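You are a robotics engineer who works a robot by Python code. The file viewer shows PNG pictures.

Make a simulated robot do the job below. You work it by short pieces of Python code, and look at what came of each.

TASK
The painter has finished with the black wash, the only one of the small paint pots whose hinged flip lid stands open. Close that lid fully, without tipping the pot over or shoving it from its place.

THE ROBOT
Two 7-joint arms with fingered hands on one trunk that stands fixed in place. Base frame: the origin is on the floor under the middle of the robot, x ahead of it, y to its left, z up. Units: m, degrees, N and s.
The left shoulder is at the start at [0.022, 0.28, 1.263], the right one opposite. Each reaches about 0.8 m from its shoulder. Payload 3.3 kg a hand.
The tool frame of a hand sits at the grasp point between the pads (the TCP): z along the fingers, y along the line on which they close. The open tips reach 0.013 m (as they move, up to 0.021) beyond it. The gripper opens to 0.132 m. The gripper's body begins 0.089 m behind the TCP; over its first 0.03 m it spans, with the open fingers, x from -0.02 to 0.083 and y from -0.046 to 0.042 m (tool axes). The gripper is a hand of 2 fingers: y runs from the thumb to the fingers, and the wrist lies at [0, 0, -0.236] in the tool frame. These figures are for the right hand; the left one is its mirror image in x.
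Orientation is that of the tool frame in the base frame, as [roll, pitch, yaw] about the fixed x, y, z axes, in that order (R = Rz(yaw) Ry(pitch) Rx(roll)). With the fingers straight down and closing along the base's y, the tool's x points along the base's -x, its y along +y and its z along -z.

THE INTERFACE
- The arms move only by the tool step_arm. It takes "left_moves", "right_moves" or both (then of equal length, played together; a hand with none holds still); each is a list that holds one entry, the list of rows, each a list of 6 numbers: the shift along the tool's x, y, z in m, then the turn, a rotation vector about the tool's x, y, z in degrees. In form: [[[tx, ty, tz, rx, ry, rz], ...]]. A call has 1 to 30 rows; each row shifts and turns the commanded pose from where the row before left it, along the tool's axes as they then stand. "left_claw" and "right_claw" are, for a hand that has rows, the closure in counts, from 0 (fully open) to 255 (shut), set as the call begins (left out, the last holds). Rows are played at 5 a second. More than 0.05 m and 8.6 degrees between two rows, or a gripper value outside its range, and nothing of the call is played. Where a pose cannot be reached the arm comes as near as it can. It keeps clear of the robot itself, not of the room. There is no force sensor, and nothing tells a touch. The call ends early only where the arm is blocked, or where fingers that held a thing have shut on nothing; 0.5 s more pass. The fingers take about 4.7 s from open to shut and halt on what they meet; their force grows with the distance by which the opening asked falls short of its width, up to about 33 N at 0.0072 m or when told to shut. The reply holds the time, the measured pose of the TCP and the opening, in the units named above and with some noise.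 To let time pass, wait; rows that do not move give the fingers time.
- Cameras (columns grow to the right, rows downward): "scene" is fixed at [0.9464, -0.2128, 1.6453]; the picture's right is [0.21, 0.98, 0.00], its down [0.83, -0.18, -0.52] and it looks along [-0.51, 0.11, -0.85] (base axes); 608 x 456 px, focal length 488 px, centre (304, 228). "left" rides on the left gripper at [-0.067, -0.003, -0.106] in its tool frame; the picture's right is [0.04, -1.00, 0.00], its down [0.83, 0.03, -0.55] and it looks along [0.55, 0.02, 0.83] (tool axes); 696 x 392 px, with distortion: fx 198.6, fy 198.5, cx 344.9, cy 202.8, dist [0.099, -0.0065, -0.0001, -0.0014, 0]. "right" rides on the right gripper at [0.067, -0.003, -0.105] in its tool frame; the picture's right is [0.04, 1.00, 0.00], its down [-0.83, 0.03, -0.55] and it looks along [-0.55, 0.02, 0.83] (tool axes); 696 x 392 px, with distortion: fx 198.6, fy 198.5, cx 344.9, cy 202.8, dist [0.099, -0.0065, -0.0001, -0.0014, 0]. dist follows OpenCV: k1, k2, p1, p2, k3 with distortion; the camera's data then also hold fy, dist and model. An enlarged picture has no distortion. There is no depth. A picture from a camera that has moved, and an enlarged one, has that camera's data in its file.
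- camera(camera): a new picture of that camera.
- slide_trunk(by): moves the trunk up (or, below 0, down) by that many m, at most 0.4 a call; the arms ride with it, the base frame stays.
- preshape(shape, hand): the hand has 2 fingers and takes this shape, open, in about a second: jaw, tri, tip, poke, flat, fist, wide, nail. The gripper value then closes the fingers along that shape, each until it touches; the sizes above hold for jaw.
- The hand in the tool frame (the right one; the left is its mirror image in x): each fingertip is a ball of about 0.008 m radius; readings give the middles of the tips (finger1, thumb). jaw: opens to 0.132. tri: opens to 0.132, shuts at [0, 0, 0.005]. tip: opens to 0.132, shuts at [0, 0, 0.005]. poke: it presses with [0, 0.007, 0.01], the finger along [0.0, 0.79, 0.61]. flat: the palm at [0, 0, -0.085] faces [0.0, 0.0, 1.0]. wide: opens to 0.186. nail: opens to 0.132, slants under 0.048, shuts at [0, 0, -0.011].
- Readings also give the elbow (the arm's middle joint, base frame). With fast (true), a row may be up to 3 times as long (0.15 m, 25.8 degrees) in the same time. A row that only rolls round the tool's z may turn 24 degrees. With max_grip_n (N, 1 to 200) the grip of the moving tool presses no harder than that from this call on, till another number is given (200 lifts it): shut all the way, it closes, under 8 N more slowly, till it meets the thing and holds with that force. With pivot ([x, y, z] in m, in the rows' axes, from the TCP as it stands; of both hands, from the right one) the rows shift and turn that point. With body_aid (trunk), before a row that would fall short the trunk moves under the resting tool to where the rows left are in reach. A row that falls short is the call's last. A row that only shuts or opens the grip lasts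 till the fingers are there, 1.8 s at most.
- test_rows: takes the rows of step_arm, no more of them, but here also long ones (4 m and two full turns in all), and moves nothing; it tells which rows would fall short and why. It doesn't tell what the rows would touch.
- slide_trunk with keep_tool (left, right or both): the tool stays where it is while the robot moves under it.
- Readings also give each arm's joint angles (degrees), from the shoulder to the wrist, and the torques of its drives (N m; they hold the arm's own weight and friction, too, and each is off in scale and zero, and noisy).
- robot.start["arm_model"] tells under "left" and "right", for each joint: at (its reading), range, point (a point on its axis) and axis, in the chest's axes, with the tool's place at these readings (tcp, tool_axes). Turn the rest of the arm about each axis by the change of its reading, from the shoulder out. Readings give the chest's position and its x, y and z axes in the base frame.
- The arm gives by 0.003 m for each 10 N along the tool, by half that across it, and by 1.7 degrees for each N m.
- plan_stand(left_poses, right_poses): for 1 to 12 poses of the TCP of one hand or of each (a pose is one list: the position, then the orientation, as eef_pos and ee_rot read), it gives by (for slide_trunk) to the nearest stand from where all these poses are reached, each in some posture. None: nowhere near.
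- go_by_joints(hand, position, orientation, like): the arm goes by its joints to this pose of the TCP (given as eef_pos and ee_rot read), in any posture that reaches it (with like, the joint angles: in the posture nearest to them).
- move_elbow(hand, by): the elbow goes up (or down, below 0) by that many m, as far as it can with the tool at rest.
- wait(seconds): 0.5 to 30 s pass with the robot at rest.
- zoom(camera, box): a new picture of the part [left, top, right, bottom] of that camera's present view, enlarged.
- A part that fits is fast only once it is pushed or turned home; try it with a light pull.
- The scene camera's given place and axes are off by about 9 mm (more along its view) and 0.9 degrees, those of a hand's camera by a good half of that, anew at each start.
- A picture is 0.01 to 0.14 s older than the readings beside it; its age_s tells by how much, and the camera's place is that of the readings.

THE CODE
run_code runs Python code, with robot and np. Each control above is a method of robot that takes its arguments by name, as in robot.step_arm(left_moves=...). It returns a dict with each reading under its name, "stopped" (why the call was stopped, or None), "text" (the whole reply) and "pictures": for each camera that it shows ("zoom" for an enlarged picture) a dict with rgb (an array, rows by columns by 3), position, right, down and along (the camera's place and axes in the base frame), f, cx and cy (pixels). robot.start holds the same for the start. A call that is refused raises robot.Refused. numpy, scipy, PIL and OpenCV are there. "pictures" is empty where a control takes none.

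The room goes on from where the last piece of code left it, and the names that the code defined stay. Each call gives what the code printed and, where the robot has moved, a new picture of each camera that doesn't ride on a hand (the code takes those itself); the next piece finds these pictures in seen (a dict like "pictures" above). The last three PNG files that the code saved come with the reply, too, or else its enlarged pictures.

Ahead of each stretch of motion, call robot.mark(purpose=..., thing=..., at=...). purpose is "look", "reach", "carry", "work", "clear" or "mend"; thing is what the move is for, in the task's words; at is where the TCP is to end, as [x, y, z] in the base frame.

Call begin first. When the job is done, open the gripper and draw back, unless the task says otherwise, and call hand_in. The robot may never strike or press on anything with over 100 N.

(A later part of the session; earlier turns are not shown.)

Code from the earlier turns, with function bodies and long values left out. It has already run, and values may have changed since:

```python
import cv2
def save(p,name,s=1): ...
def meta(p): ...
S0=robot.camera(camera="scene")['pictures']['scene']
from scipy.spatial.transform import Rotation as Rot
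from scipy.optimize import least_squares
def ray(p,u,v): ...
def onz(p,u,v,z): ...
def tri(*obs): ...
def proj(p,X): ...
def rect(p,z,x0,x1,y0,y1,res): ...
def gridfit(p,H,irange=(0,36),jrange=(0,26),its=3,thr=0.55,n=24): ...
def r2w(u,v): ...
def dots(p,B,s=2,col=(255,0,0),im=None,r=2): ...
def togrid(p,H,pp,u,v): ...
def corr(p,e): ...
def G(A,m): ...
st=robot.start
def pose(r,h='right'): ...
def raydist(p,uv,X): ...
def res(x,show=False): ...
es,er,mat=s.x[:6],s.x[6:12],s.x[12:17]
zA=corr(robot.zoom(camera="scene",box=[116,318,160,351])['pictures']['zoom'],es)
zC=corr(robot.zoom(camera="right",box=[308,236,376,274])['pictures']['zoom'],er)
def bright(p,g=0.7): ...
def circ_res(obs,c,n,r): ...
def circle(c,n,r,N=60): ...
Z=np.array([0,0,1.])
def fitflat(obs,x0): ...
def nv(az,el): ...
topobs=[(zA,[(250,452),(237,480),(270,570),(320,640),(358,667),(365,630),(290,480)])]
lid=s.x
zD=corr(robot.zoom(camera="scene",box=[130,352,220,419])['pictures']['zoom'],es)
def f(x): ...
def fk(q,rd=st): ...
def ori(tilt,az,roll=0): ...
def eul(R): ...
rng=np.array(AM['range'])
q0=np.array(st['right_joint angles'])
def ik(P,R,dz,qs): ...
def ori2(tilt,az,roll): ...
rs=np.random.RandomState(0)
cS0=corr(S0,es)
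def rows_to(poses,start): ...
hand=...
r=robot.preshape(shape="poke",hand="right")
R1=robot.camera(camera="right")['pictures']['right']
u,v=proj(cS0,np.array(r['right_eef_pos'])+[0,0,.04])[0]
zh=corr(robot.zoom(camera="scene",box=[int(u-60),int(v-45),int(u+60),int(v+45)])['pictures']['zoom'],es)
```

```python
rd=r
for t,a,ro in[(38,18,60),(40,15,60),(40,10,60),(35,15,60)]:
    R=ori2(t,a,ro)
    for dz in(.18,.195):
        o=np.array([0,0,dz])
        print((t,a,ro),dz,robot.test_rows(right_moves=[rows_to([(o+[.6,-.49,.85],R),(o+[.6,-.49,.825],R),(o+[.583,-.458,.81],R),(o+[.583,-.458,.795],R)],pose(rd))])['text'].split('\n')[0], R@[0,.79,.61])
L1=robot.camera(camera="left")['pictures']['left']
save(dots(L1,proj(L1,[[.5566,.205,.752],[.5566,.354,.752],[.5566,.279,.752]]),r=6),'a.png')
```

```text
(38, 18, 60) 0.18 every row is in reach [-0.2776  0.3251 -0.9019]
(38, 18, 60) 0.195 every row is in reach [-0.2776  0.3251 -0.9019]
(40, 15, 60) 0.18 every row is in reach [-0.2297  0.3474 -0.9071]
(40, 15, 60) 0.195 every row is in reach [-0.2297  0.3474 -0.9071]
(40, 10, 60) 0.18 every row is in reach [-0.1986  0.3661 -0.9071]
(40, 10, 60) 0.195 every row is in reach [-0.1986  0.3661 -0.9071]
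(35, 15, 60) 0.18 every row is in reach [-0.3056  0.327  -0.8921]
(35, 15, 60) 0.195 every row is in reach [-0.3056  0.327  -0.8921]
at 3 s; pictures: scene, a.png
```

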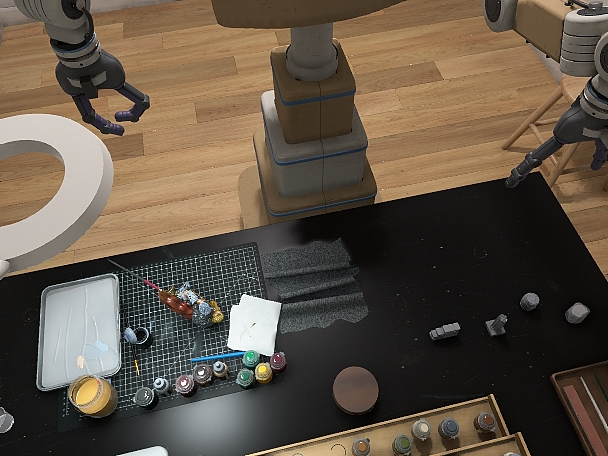

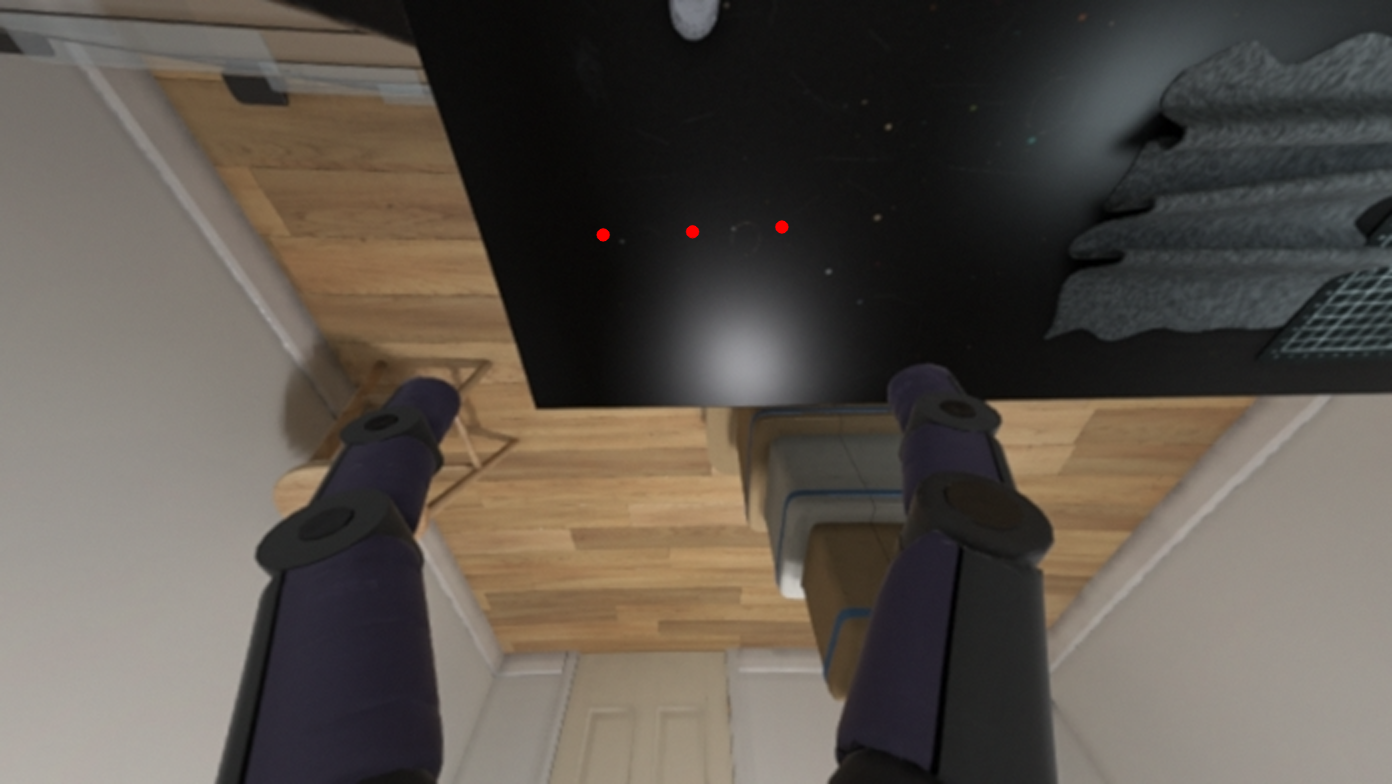

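```python
from scipy.spatial.transform import Slerp
C0=np.array([0.5848,-0.4619,0.]);b=nv(-59.6,0);ax=np.cross(Z,b)
def W(u,z,w=0): return C0+b*u/1000+ax*w/1000+Z*z/1000
def UZW(P): P=np.array(P)-C0;return np.array([P@b,P[2],P@ax])*1000
RW=ori2(38,18,60)
robot.mark(purpose="reach",thing="black wash pot's flip lid",at=[0.331,-0.406,0.861])
r=robot.slide_trunk(by=-0.19);print(r['stopped'],r['left_eef_pos'],r['right_eef_pos'],r['right_fingertips'])
p0,R_0=pose(r)
assert abs(p0[2]-0.861)<0.015
H=W(38,833)
c1=p0+[0.08,-0.05,0.005];c2=H+[-0.06,-0.012,0.04]
N=16;sl=Slerp([0,1],Rot.from_matrix([R_0,RW]));poses=[]
for k in range(1,N+1):
    t=k/N;s_=t*t*(3-2*t);tr=min(1,t/0.9);sr=tr*tr*(3-2*tr)
    poses.append(((1-s_)**3*p0+3*s_*(1-s_)**2*c1+3*s_*s_*(1-s_)*c2+s_**3*H,sl(sr).as_matrix()))
rows=rows_to(poses,(p0,R_0));a=np.array(rows);print(np.linalg.norm(a[:,:3],axis=1).max(),np.linalg.norm(a[:,3:],axis=1).max())
t=robot.test_rows(right_moves=[rows])['text'];print(t)
if 'every row' in t:
    robot.mark(purpose="reach",thing="black wash pot's flip lid",at=H.tolist())
    r=robot.step_arm(right_moves=[rows]);print(r['text']);cmd=poses[-1];print(H,eul(RW))
    R2=robot.camera(camera="right")['pictures']['right'];save(R2,'a.png',2)
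    zE=corr(robot.zoom(camera="scene",box=[85,290,175,357])['pictures']['zoom'],es);save(bright(zE),'b.png',2)
```

```text
None [0.5542, 0.2789, 0.7854] [0.3307, -0.4056, 0.8611] [[-0.0001, 0.0108, -0.0331], [0.0002, 0.0002, 0.0052]]
0.030503875328171493 8.879119978661773
every row is in reach
right fingertips at the last pose, as now bent (base frame): [[0.575, -0.498, 0.856], [0.607, -0.493, 0.832]]
Traceback (most recent call last):
  File "code16", line 20, in <module>
    r=robot.step_arm(right_moves=[rows]);print(r['text']);cmd=poses[-1];print(H,eul(RW))
Refused: row 7 steps farther than a row can; nothing moved
at 5 s; pictures: scene
```

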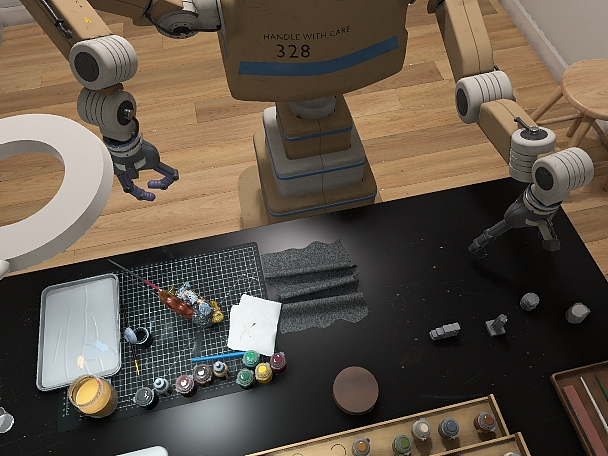

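```python
print(r['text'])
print(robot.test_rows(left_moves=[[[0,0,-0.005,0,0,0]]*10])['text'])
zl=corr(robot.zoom(camera="scene",box=[450,190,570,280])['pictures']['zoom'],es);save(bright(zl,.5),'b.png',2)
```

```text
clock: 5.5
left_eef_pos: [0.5542, 0.2789, 0.7854]
left_ee_rot: [179.7, -3.2, 180.0]
left_opening: 0.1318
left_shape: jaw
left_fingertips: [[0.0002, 0.0746, 0.0059], [0.0007, -0.075, 0.0047]]
left_joint angles: [65.6, 0.7, -5.2, 51.6, 10.9, -116.0, 81.8]
left_joint torques: [17.22, -3.07, 0.17, 2.56, -0.05, -0.02, 0.44]
left_elbow: [0.3043, 0.28, 0.9458]
right_eef_pos: [0.3307, -0.4056, 0.8611]
right_ee_rot: [179.9, -0.2, -180.0]
right_opening: 0.0
right_shape: poke
right_fingertips: [[-0.0001, 0.0108, -0.0331], [0.0002, 0.0002, 0.0052]]
right_joint angles: [-18.4, 135.2, 16.6, 121.2, -55.7, 27.5, 55.9]
right_joint torques: [7.15, 7.55, 3.56, -2.78, 0.07, -0.12, 0.18]
right_elbow: [0.1436, -0.4807, 1.2476]
trunk travel left (down, up): [-0.345, 0.416]
chest position: [0.0215, -0.0013, 1.0652]
chest axes: [[0.9966, 0.0001, -0.0828], [0.0, 1.0, 0.0009], [0.0828, -0.0009, 0.9966]]
every row is in reach
left fingertips at the last pose, as now bent (base frame): [[0.555, 0.354, 0.832], [0.555, 0.205, 0.832]]
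at 5 s; pictures: scene, b.png
```

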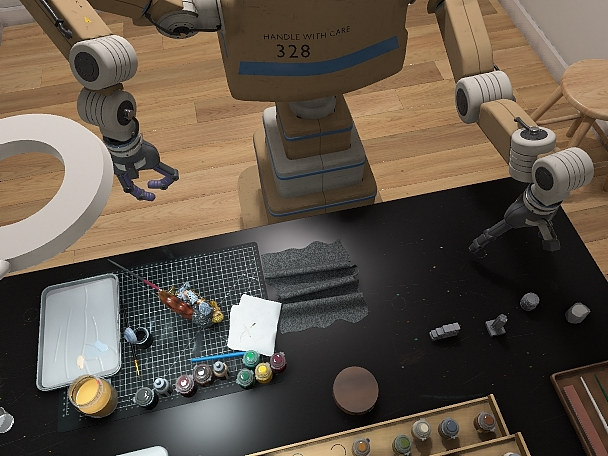

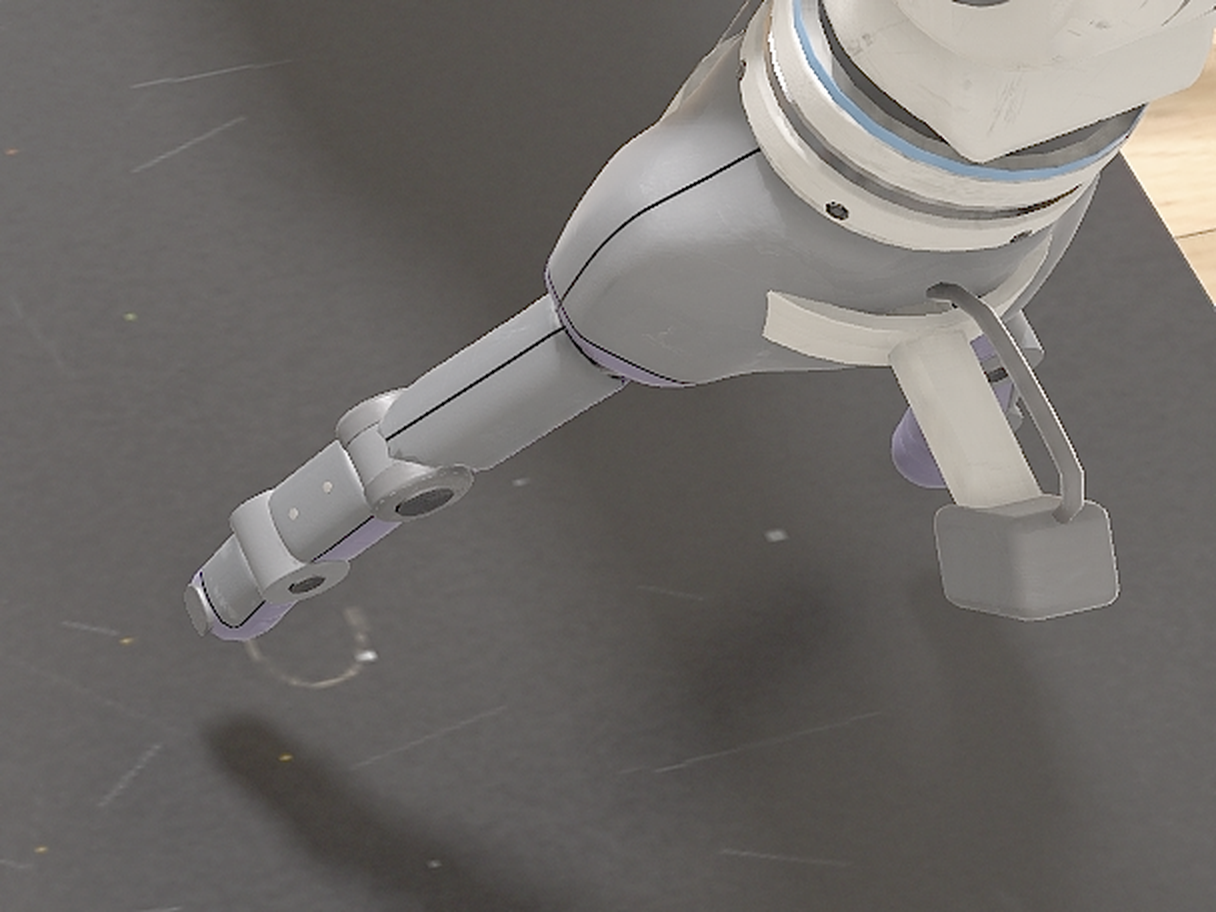

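```python
N=19;poses=[];lp=[];pl,Rl=pose(r,'left')
for k in range(1,N+1):
    t=k/N;s_=t*t*(3-2*t);tr=min(1,t/0.9);sr=tr*tr*(3-2*tr)
    poses.append(((1-s_)**3*p0+3*s_*(1-s_)**2*c1+3*s_*s_*(1-s_)*c2+s_**3*(H-RW@[0,0,.005]),sl(sr).as_matrix()))
    lp.append((pl+s_*np.array([.025,0,.04]),Rot.from_euler('y',-8*s_,degrees=True).as_matrix()@Rl))
rows=rows_to(poses,(p0,R_0));lrows=rows_to(lp,(pl,Rl))
t=robot.test_rows(right_moves=[rows],left_moves=[lrows])['text'];print(t)
if 'every row' in t:
    robot.mark(purpose="reach",thing="black wash pot's flip lid",at=poses[-1][0].tolist())
    r=robot.step_arm(right_moves=[rows],left_moves=[lrows]);print(r['text']);cmd=poses[-1];print(cmd[0],eul(RW))
    R2=robot.camera(camera="right")['pictures']['right'];save(R2,'a.png',2)
    zE=corr(robot.zoom(camera="scene",box=[85,290,175,357])['pictures']['zoom'],es);save(bright(zE),'b.png',2)
```

```text
every row is in reach
left fingertips at the last pose, as now bent (base frame): [[0.578, 0.354, 0.822], [0.578, 0.205, 0.821]]
right fingertips at the last pose, as now bent (base frame): [[0.573, -0.499, 0.859], [0.604, -0.494, 0.835]]
clock: 10.3
left_eef_pos: [0.5786, 0.2805, 0.826]
left_ee_rot: [-179.9, 4.1, -180.0]
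left_opening: 0.1318
left_shape: jaw
left_fingertips: [[0.0002, 0.0746, 0.0059], [0.0007, -0.075, 0.0047]]
left_joint angles: [67.7, 1.0, -5.0, 56.4, 11.5, -115.5, 81.2]
left_joint torques: [18.35, -2.46, 0.01, 2.47, -0.02, 0.2, 0.41]
left_elbow: [0.3086, 0.2825, 0.9559]
right_eef_pos: [0.6004, -0.4943, 0.8393]
right_ee_rot: [-145.7, 17.9, -96.5]
right_opening: 0.0
right_shape: poke
right_fingertips: [[-0.0001, 0.0108, -0.0331], [0.0002, 0.0002, 0.0052]]
right_joint angles: [-52.1, 132.9, 16.7, 68.8, -7.4, 26.5, -34.0]
right_joint torques: [12.89, 6.61, 3.31, -3.5, 0.76, -0.28, 0.18]
right_elbow: [0.2193, -0.4898, 1.1533]
left joints allow a turn about the tool's z of: [320.0, -140.0]
right joints allow a turn about the tool's z of: [230.0, -160.0]
trunk travel left (down, up): [-0.346, 0.415]
chest position: [0.0219, -0.0025, 1.0636]
chest axes: [[0.9965, 0.0001, -0.0835], [0.0, 1.0, 0.0014], [0.0835, -0.0013, 0.9965]]
[ 0.6011 -0.4956  0.8369] [-145.91719930607758, 17.928549195210085, -96.46355187571513]
at 10 s; pictures: scene, a.png, b.png
```

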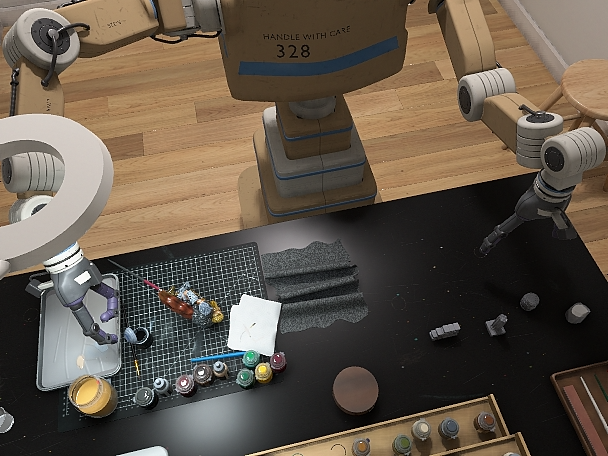

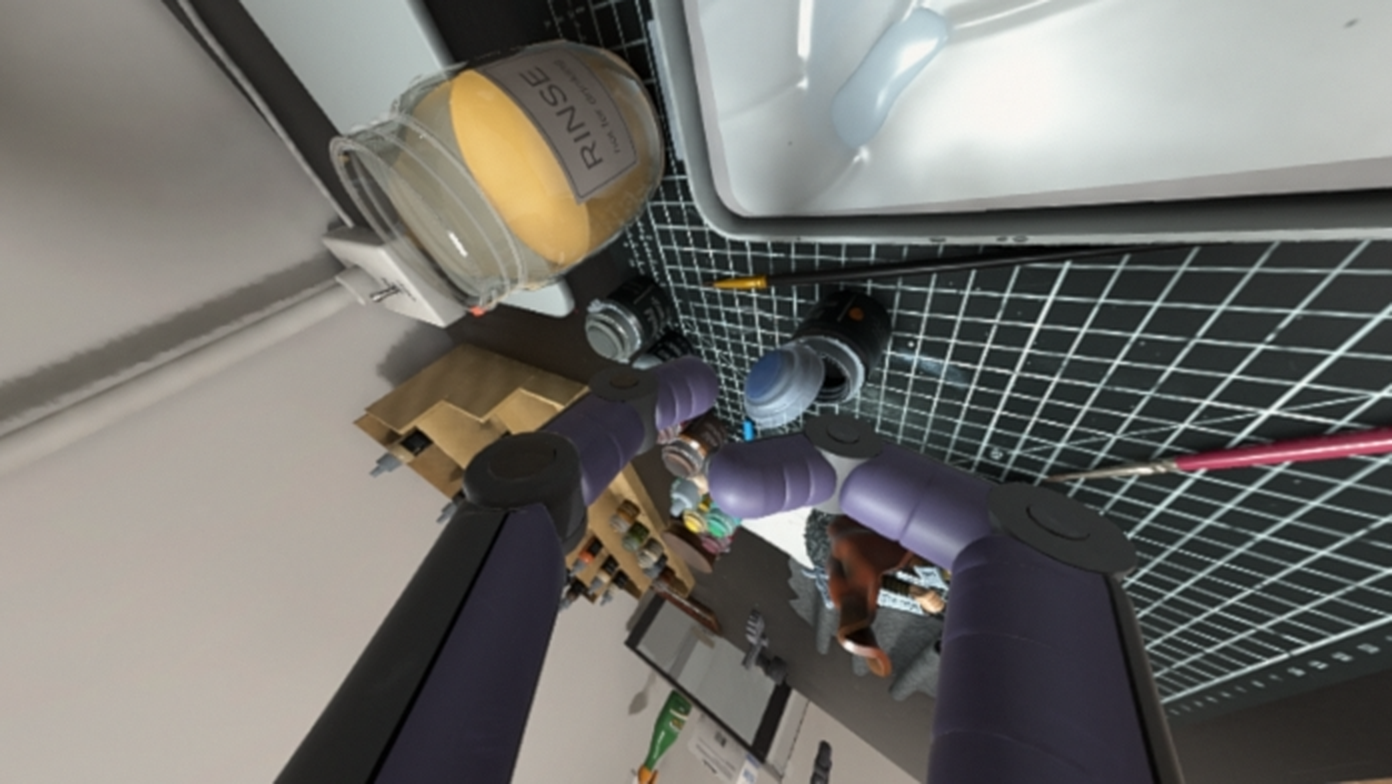

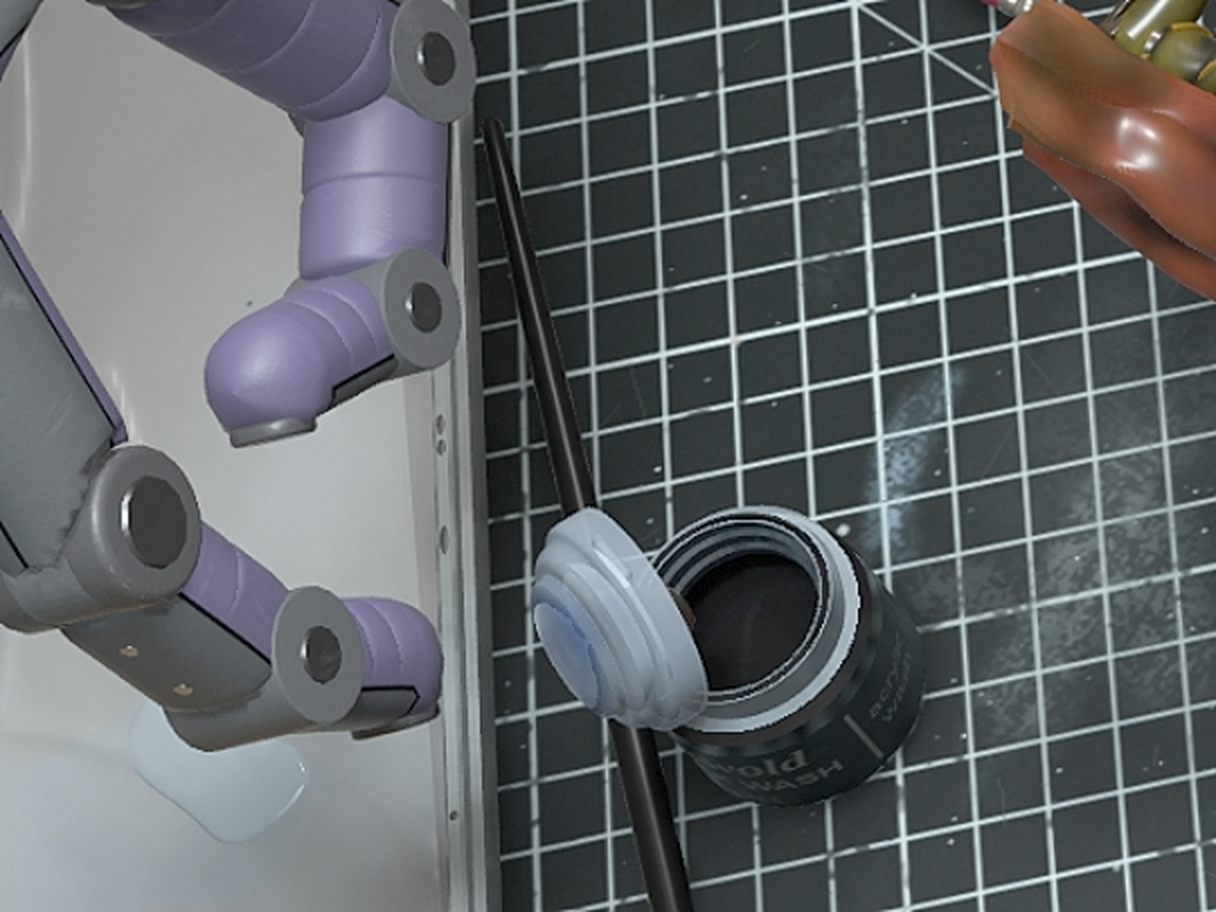

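```python
def handpose(box=[330,115,590,261]):
    z=robot.zoom(camera="right",box=box)['pictures']['zoom']
    ij=np.array([[26,8],[26,22],[19,22],[19,8]],float)
    H_=cv2.findHomography(ij,proj(corr(z,er),G(ij,mat)))[0]
    A,B,H_=gridfit(z,H_,irange=(14,29),thr=0.7)
    s=least_squares(lambda e:(proj(corr(z,e),G(A,mat))-B).ravel(),er,x_scale='jac')
    print('e',s.x,'rms',s.fun.std(),'cam shift',corr(z,s.x)['position']-corr(z,er)['position'])
    return s.x,z,B
e2,zz,B=handpose()
zF=corr(robot.zoom(camera="right",box=[305,135,455,220])['pictures']['zoom'],e2)
p,R=pose(r);ball=p+R@[0,0.0002,0.005];print('ball by readings',UZW(ball))
def lidpt(s,z,th):
    c,sn=np.cos(np.radians(th)),np.sin(np.radians(th));a,h=s-18.2,z-788.7
    return np.array([18.2+a*c+h*sn,788.7-a*sn+h*c])
def model(th):
    n=nv(-59.6,90-th)
    return np.vstack([circle(W(0,754.3),Z,.0163,40),circle(W(0,784.2),Z,.0159,40),circle(W(*lidpt(0,784.5,th)),n,.0156,40),circle(W(*lidpt(0,798.9,th)),n,.0083,24)])
def ballc(p,c): d=c-p['position'];return proj(p,circle(c,d/np.linalg.norm(d),.008,30))
def show(p,nm,th,ball=None):
    q=dict(p);q['rgb']=bright(p)
    im=dots(q,proj(p,model(th)),r=1.5)
    if ball is not None: im=dots(q,ballc(p,ball),im=im,col=(0,255,0),r=1.5)
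    save(im,nm)
show(zF,'a.png',71.7,ball);show(zE,'b.png',71.7,ball)
```

```text
133 rms 0.1271933818307858
e [ 0.0012  0.0027  0.012   0.0469 -0.3249 -0.1047] rms 0.1310478147990249 cam shift [-0.0006  0.0017  0.0013]
ball by readings [ 36.3892 835.2622  -0.0361]
at 10 s; pictures: a.png, b.png
```

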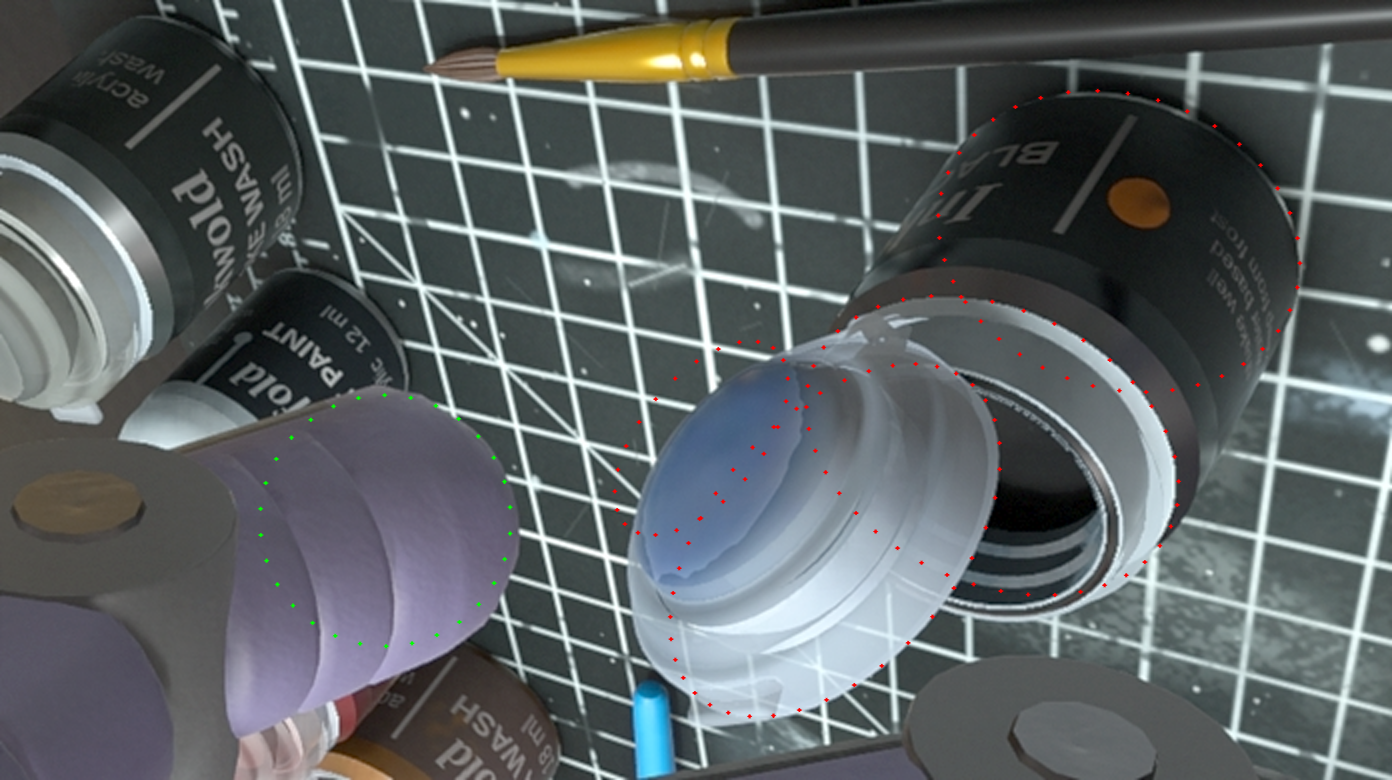

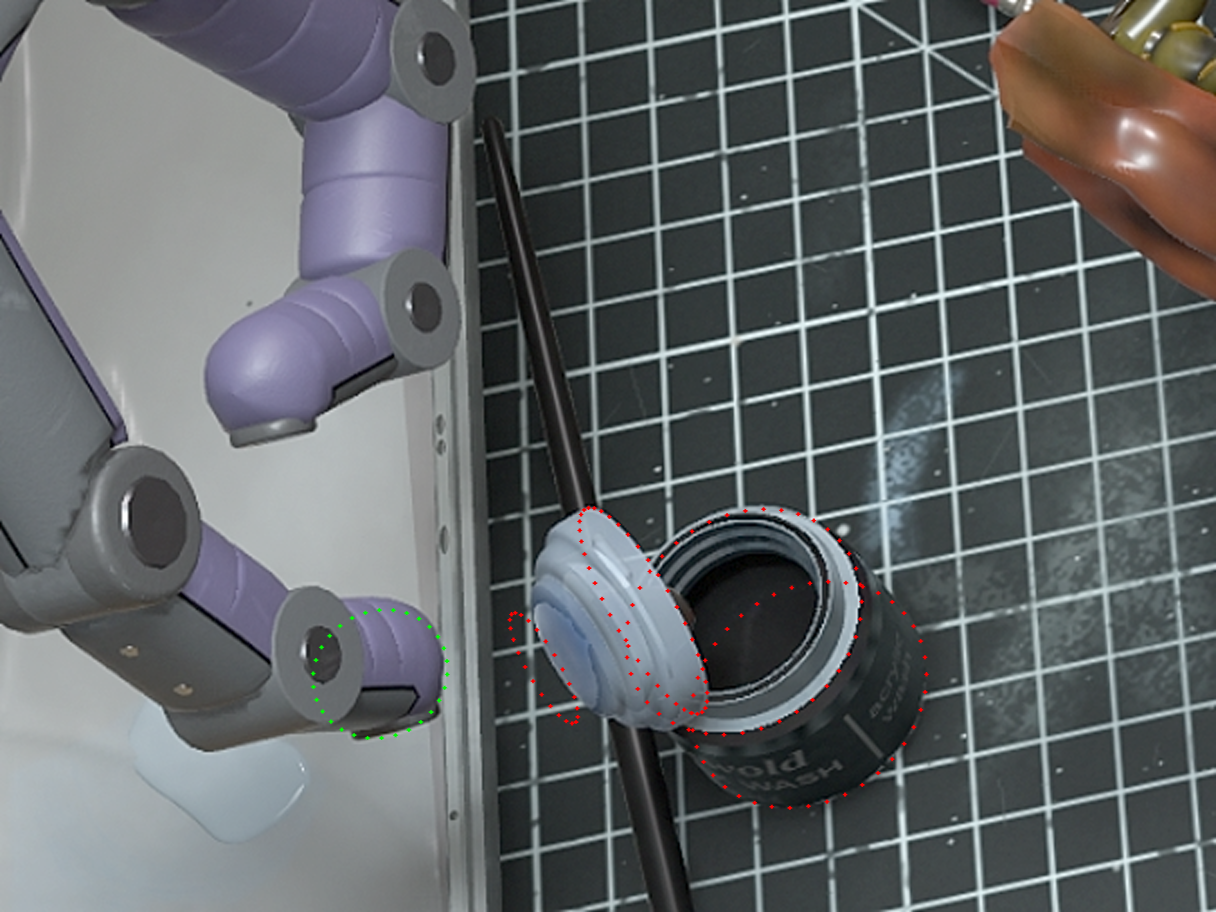

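```python
def onw(p,u,v):
    o,d=ray(p,u/2,v/2);return UZW(o+d*((C0-o)@ax)/(d@ax))
print('hinge',onw(zF,882,338),onw(zF,872,325))
n=nv(-59.6,18.3)
topF=[(795,365),(803,410),(780,480),(715,560),(665,585),(642,530),(660,465),(720,395),(765,365)]
def f(x):
    c=circle(lid[:3]+x[0]/1000*n,n,x[1]/1000,1440);A_=proj(zA,c)*2;F_=proj(zF,c)*2
    return np.array([np.linalg.norm(A_-q,axis=1).min() for q in topobs[0][1]]+[np.linalg.norm(F_-q,axis=1).min() for q in topF])
best=min(((np.sqrt((f([h,rr])**2).mean()),h,rr) for h in np.arange(9,14,.2) for rr in np.arange(7,11,.2)));print(best)
bF=[(340,399),(400,389),(460,417),(505,470),(519,525),(500,590),(460,640)];bE=[(395,599),(425,620),(442,660),(437,700)]
s=least_squares(lambda x:np.array([raydist(zF,np.array(u)/2,x[:3])-x[3] for u in bF]+[raydist(zE,np.array(u)/2,x[:3])-x[3] for u in bE]+[0.5*(x[3]-.0083)])*1000,np.r_[ball,.008]);print(UZW(s.x[:3]),s.x[3],s.fun)
zG=corr(robot.zoom(camera="right",box=[268,135,358,186])['pictures']['zoom'],e2);save(bright(zG),'a.png',2)
zH=corr(robot.zoom(camera="right",box=[360,160,460,216])['pictures']['zoom'],e2);save(bright(zH),'b.png',2)
print('smoke tab',tri((zD,305/2,545/2),(zC,378/2,470/2)),'hinge',tri((zD,57/2,652/2),(zC,135/2,484/2)))
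```

```text
hinge [ 14.281  786.6428  -0.    ] [ 15.7259 786.7782  -0.    ]
(np.float64(9.433911206895369), np.float64(10.999999999999993), np.float64(8.400000000000002))
[ 36.6461 836.3609  -0.8287] 0.00860070177305058 [-0.1717  0.1423 -0.0798  0.0059  0.1139 -0.0939  0.1026  0.2433 -0.2545 -0.301   0.3681  0.1504]
smoke tab (array([ 0.6944, -0.4433,  0.791 ]), [0.0002, 0.0002]) hinge (array([ 0.7001, -0.4754,  0.7894]), [0.0001, 0.0001])
at 10 s; pictures: a.png, b.png
```

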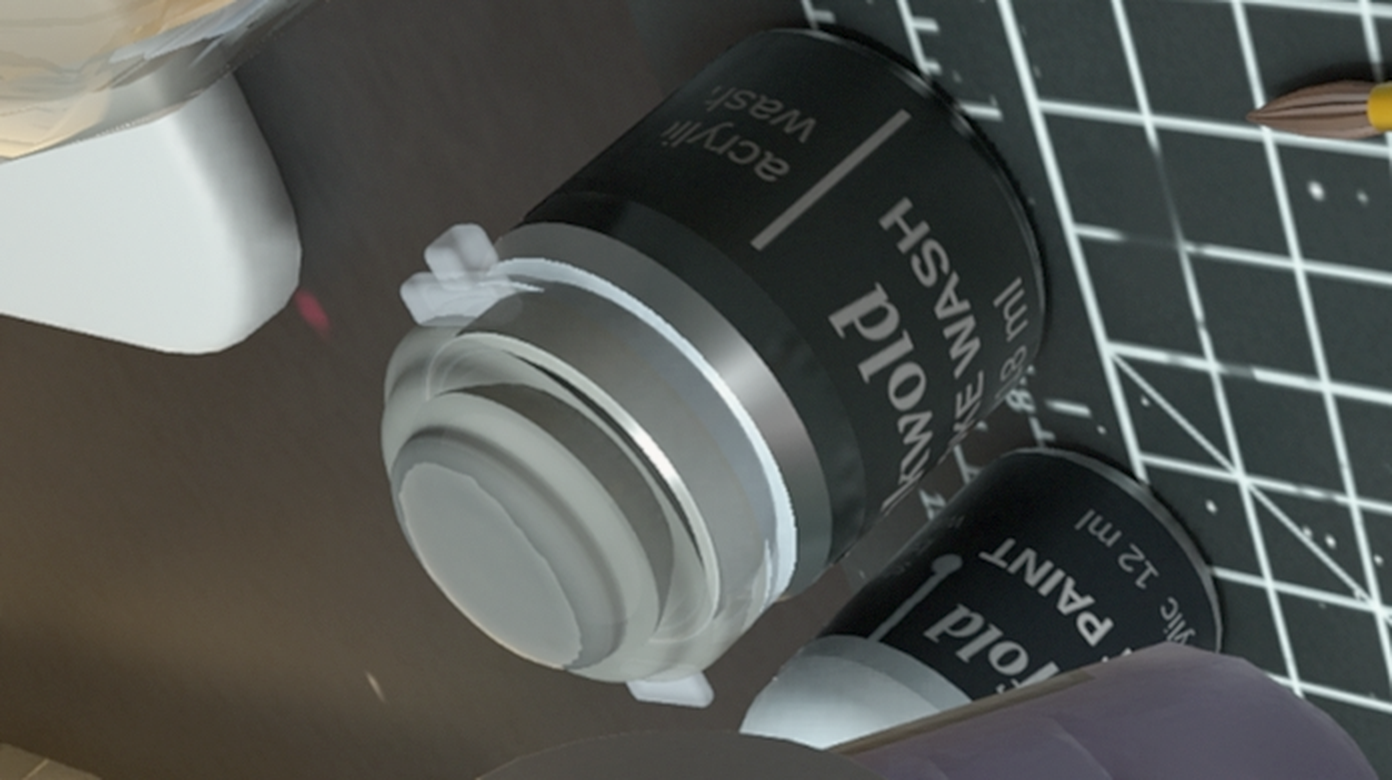

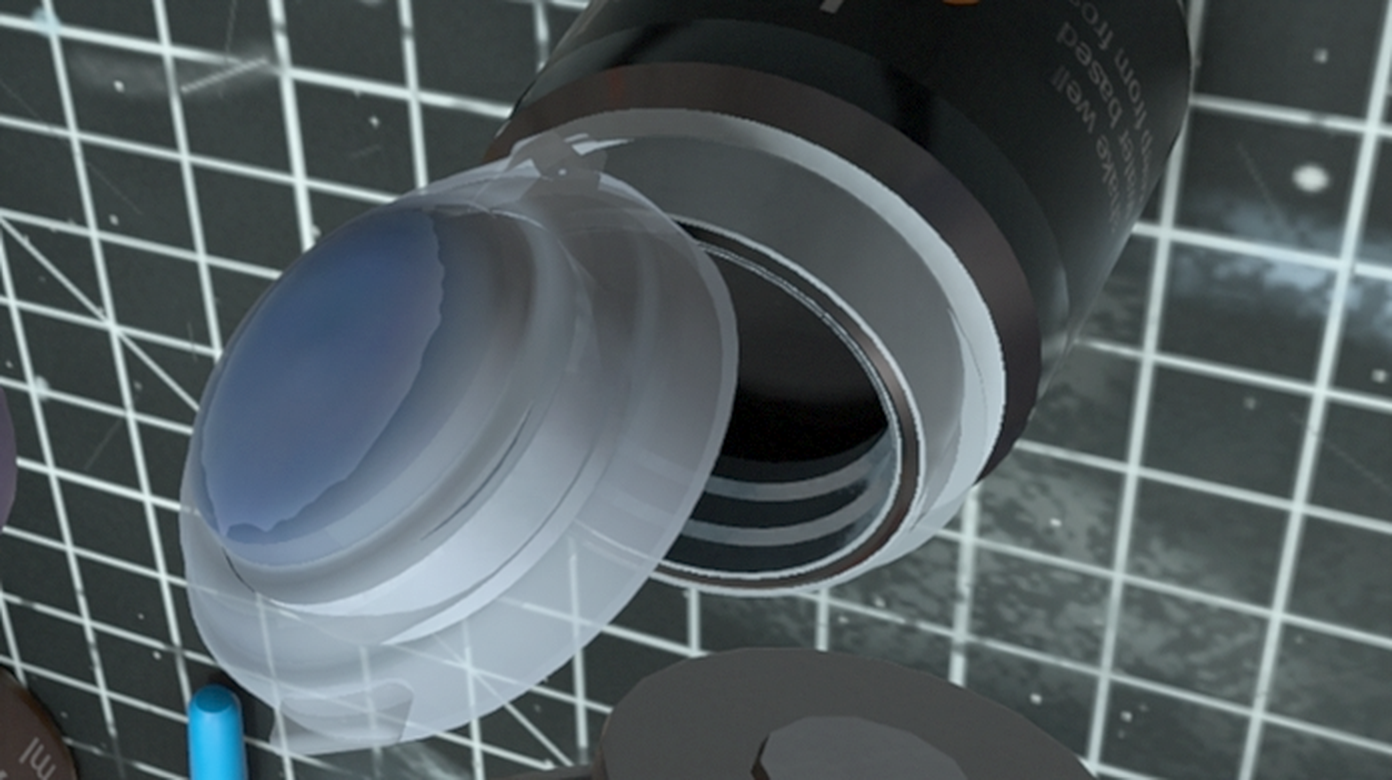

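```python
UH,ZH,ZR,ZT=16.4,789.9,787.0,798.1
def lidpt(s,z,th):
    c,sn=np.cos(np.radians(th)),np.sin(np.radians(th));a,h=s-UH,z-ZH
    return np.array([UH+a*c+h*sn,ZH-a*sn+h*c])
def model(th):
    n=nv(-59.6,90-th)
    return np.vstack([circle(W(0,754.3),Z,.0163,40),circle(W(0,784.2),Z,.0159,40),circle(W(*lidpt(0,ZR,th)),n,.0156,40),circle(W(*lidpt(0,ZT,th)),n,.0084,24)])
OFF=np.array([0.2,1.0,-0.7])
def ballnow(r):
    p,R=pose(r);return UZW(p+R@np.array(r['right_fingertips'][1]))+OFF
def arc(th): return np.r_[lidpt(-10+8*(72-th)/72,ZT+8.4,th),0]
def go(pts,purpose):
    global r
    cur=ballnow(r);P=[W(*q) for q in [cur]+list(pts)]
    rows=[np.r_[RW.T@(P[i+1]-P[i]),0,0,0].tolist() for i in range(len(pts))]
    robot.mark(purpose=purpose,thing="black wash pot's flip lid",at=(P[-1]-RW@[0,0,.005]).tolist())
    r=robot.step_arm(right_moves=[rows])
    print(r['stopped'],'aim',np.round(pts[-1],1),'ball',ballnow(r).round(1),r['right_fingertips'],r['right_ee_rot'],r['right_joint angles'],r['right_joint torques'],r['chest position'])
    if 'reach' in r['text'] or 'block' in r['text']: print(r['text'])
def look(th):
    global e2,zF,zE
    try: e2,_,_=handpose([290,90,560,242])
    except Exception as ex: print(ex)
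    zF=corr(robot.zoom(camera="right",box=[310,140,440,213])['pictures']['zoom'],e2)
    zE=corr(robot.zoom(camera="scene",box=[104,310,168,358])['pictures']['zoom'],es)
    show(zF,'a.png',th,W(*ballnow(r)));show(zE,'b.png',th,W(*ballnow(r)))
cur=ballnow(r);a0=arc(72);ctrl=arc(72)+[7,2.5,0]
pts=[(1-t)**2*cur+2*t*(1-t)*ctrl+t*t*a0 for t in(.12,.32,.55,.78,1)]+[arc(th) for th in np.linspace(72,40,8)[1:]]
print(np.array(pts).round(1))
go(pts,"work");look(40)
```

```text
[[ 35.4 833.   -0.6]
 [ 33.  828.6  -0.3]
 [ 30.1 824.6  -0.1]
 [ 27.  821.8  -0. ]
 [ 24.  820.1   0. ]
 [ 21.8 820.2   0. ]
 [ 19.6 820.1   0. ]
 [ 17.4 819.8   0. ]
 [ 15.4 819.4   0. ]
 [ 13.3 818.8   0. ]
 [ 11.4 818.1   0. ]
 [  9.6 817.3   0. ]]
None aim [  9.6 817.3   0. ] ball [ 10.9 817.2   1.5] [[-0.0001, 0.0108, -0.0331], [0.0002, 0.0002, 0.0052]] [-145.7, 17.9, -96.5] [-51.1, 132.1, 16.4, 76.9, -7.6, 19.2, -33.7] [12.55, 6.59, 3.67, -2.99, 0.85, -0.22, 0.17] [0.0219, -0.0025, 1.0636]
116 rms 0.13799964843371496
e [-0.      0.0005  0.0114  0.0324 -0.287  -0.0275] rms 0.1407135710293598 cam shift [ 0.0006 -0.0005  0.0007]
at 13 s; pictures: scene, a.png, b.png
```

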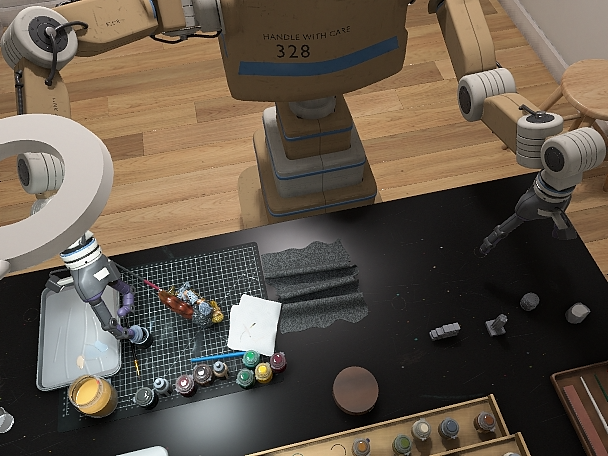

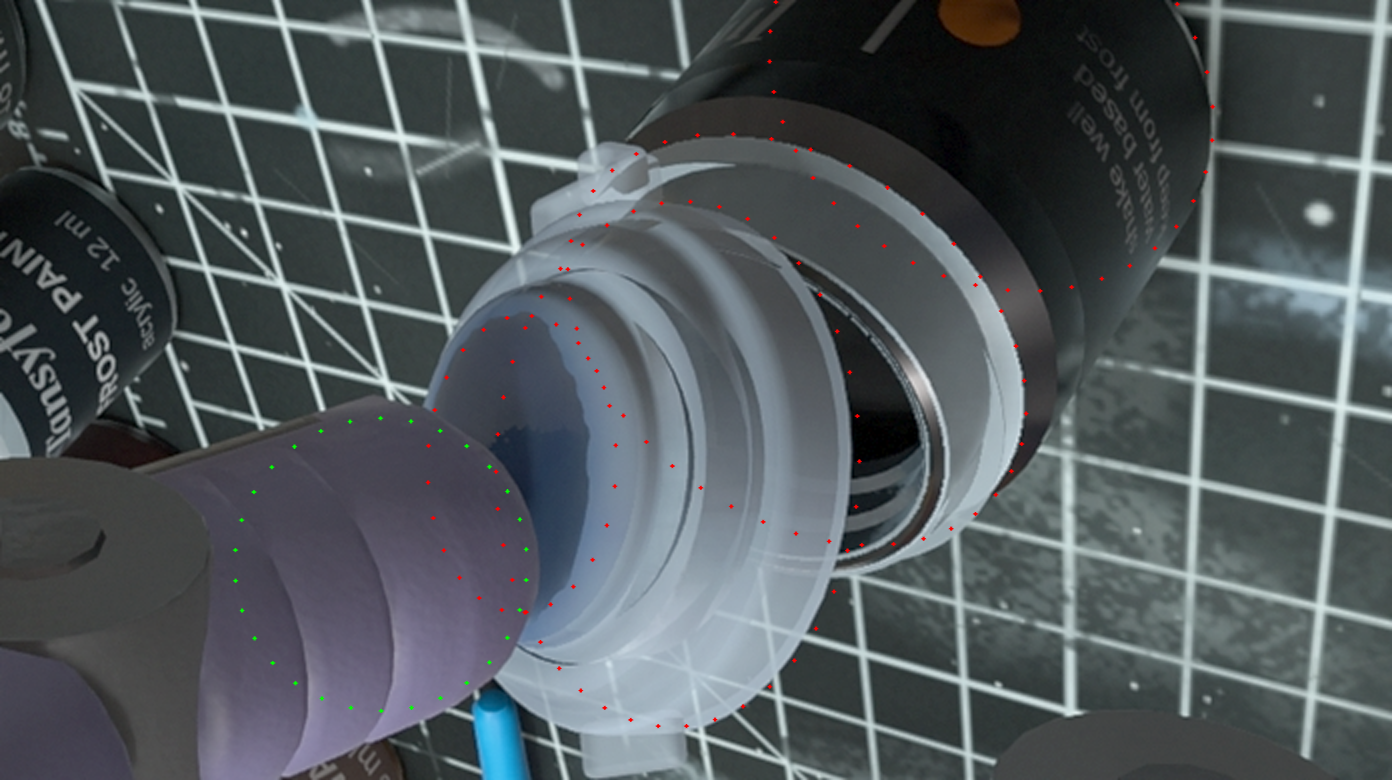

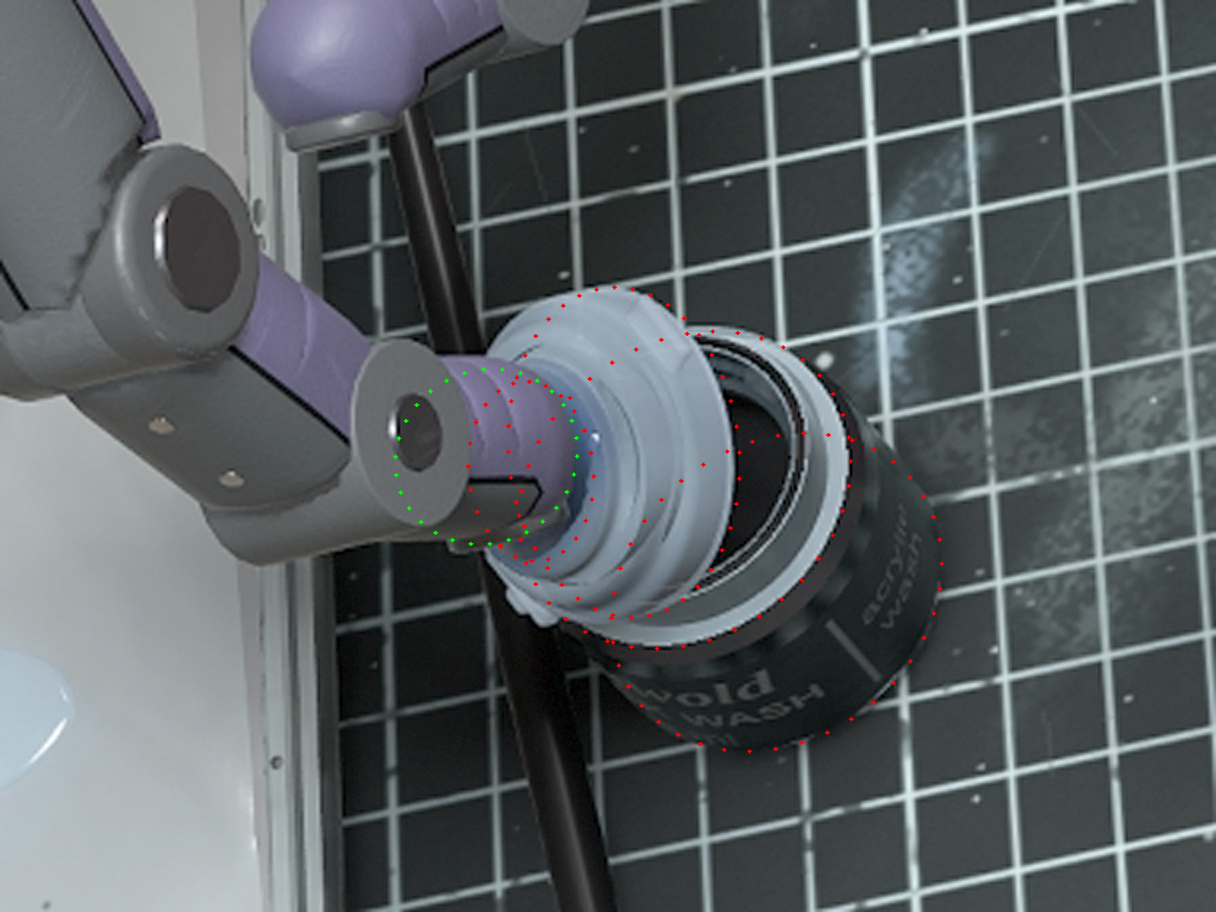

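```python
def camM(p): return np.stack([p['right'],p['down'],p['along']],1)
bc=camM(zH).T@(W(36.6,836.2,-0.7)-zH['position'])
def ballvis(): return UZW(zF['position']+camM(zF)@bc)
cur=ballvis();print('visual',cur)
def go(pts,purpose):
    global r,cur
    P=[W(*q) for q in [cur]+list(pts)]
    rows=[np.r_[RW.T@(P[i+1]-P[i]),0,0,0].tolist() for i in range(len(pts))]
    robot.mark(purpose=purpose,thing="black wash pot's flip lid",at=(P[-1]-RW@[0,0,.005]).tolist())
    r=robot.step_arm(right_moves=[rows]);cur=np.array(pts[-1],float)
    print(r['stopped'],'aim',np.round(pts[-1],1),'ball',ballnow(r).round(1),r['right_fingertips'],r['right_ee_rot'],r['right_joint angles'],r['right_joint torques'],r['chest position'])
    if 'reach' in r['text'] or 'block' in r['text']: print(r['text'])
def look(th):
    global e2,zF,zE
    try: e2,_,_=handpose([290,90,560,242])
    except Exception as ex: print(ex)
    zF=corr(robot.zoom(camera="right",box=[300,130,460,220])['pictures']['zoom'],e2)
    zE=corr(robot.zoom(camera="scene",box=[104,310,168,358])['pictures']['zoom'],es)
    print('visual',ballvis())
    show(zF,'a.png',th,W(*ballvis()));show(zE,'b.png',th,W(*ballvis()))
def arc2(th): return np.r_[lidpt(-6.5+3.5*(40-th)/40,ZT+8.4,th),0]
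pts=[arc2(th) for th in np.linspace(40,1,10)[1:]];print(np.array(pts).round(1))
go(pts,"work");look(3)
```

```text
visual [ 11.3429 817.4458   0.9624]
[[  7.8 816.5   0. ]
 [  6.1 815.6   0. ]
 [  4.5 814.6   0. ]
 [  3.1 813.5   0. ]
 [  1.7 812.3   0. ]
 [  0.4 811.    0. ]
 [ -0.8 809.7   0. ]
 [ -1.8 808.3   0. ]
 [ -2.8 806.8   0. ]]
None aim [ -2.8 806.8   0. ] ball [ -1.  810.1   0.1] [[-0.0001, 0.0108, -0.0331], [0.001, -0.0012, 0.0059]] [-145.5, 17.9, -96.6] [-50.4, 131.4, 16.1, 81.1, -7.5, 15.5, -33.8] [8.83, 5.84, 2.77, -1.46, 0.18, 0.32, 0.18] [0.0203, -0.0019, 1.0649]
119 rms 0.1371406852124097
e [ 0.0006  0.0015  0.012   0.0379 -0.2897 -0.0246] rms 0.13953863833499905 cam shift [0.0002 0.0007 0.0008]
visual [ -2.7453 809.8269  -0.4148]
at 15 s; pictures: scene, a.png, b.png
```

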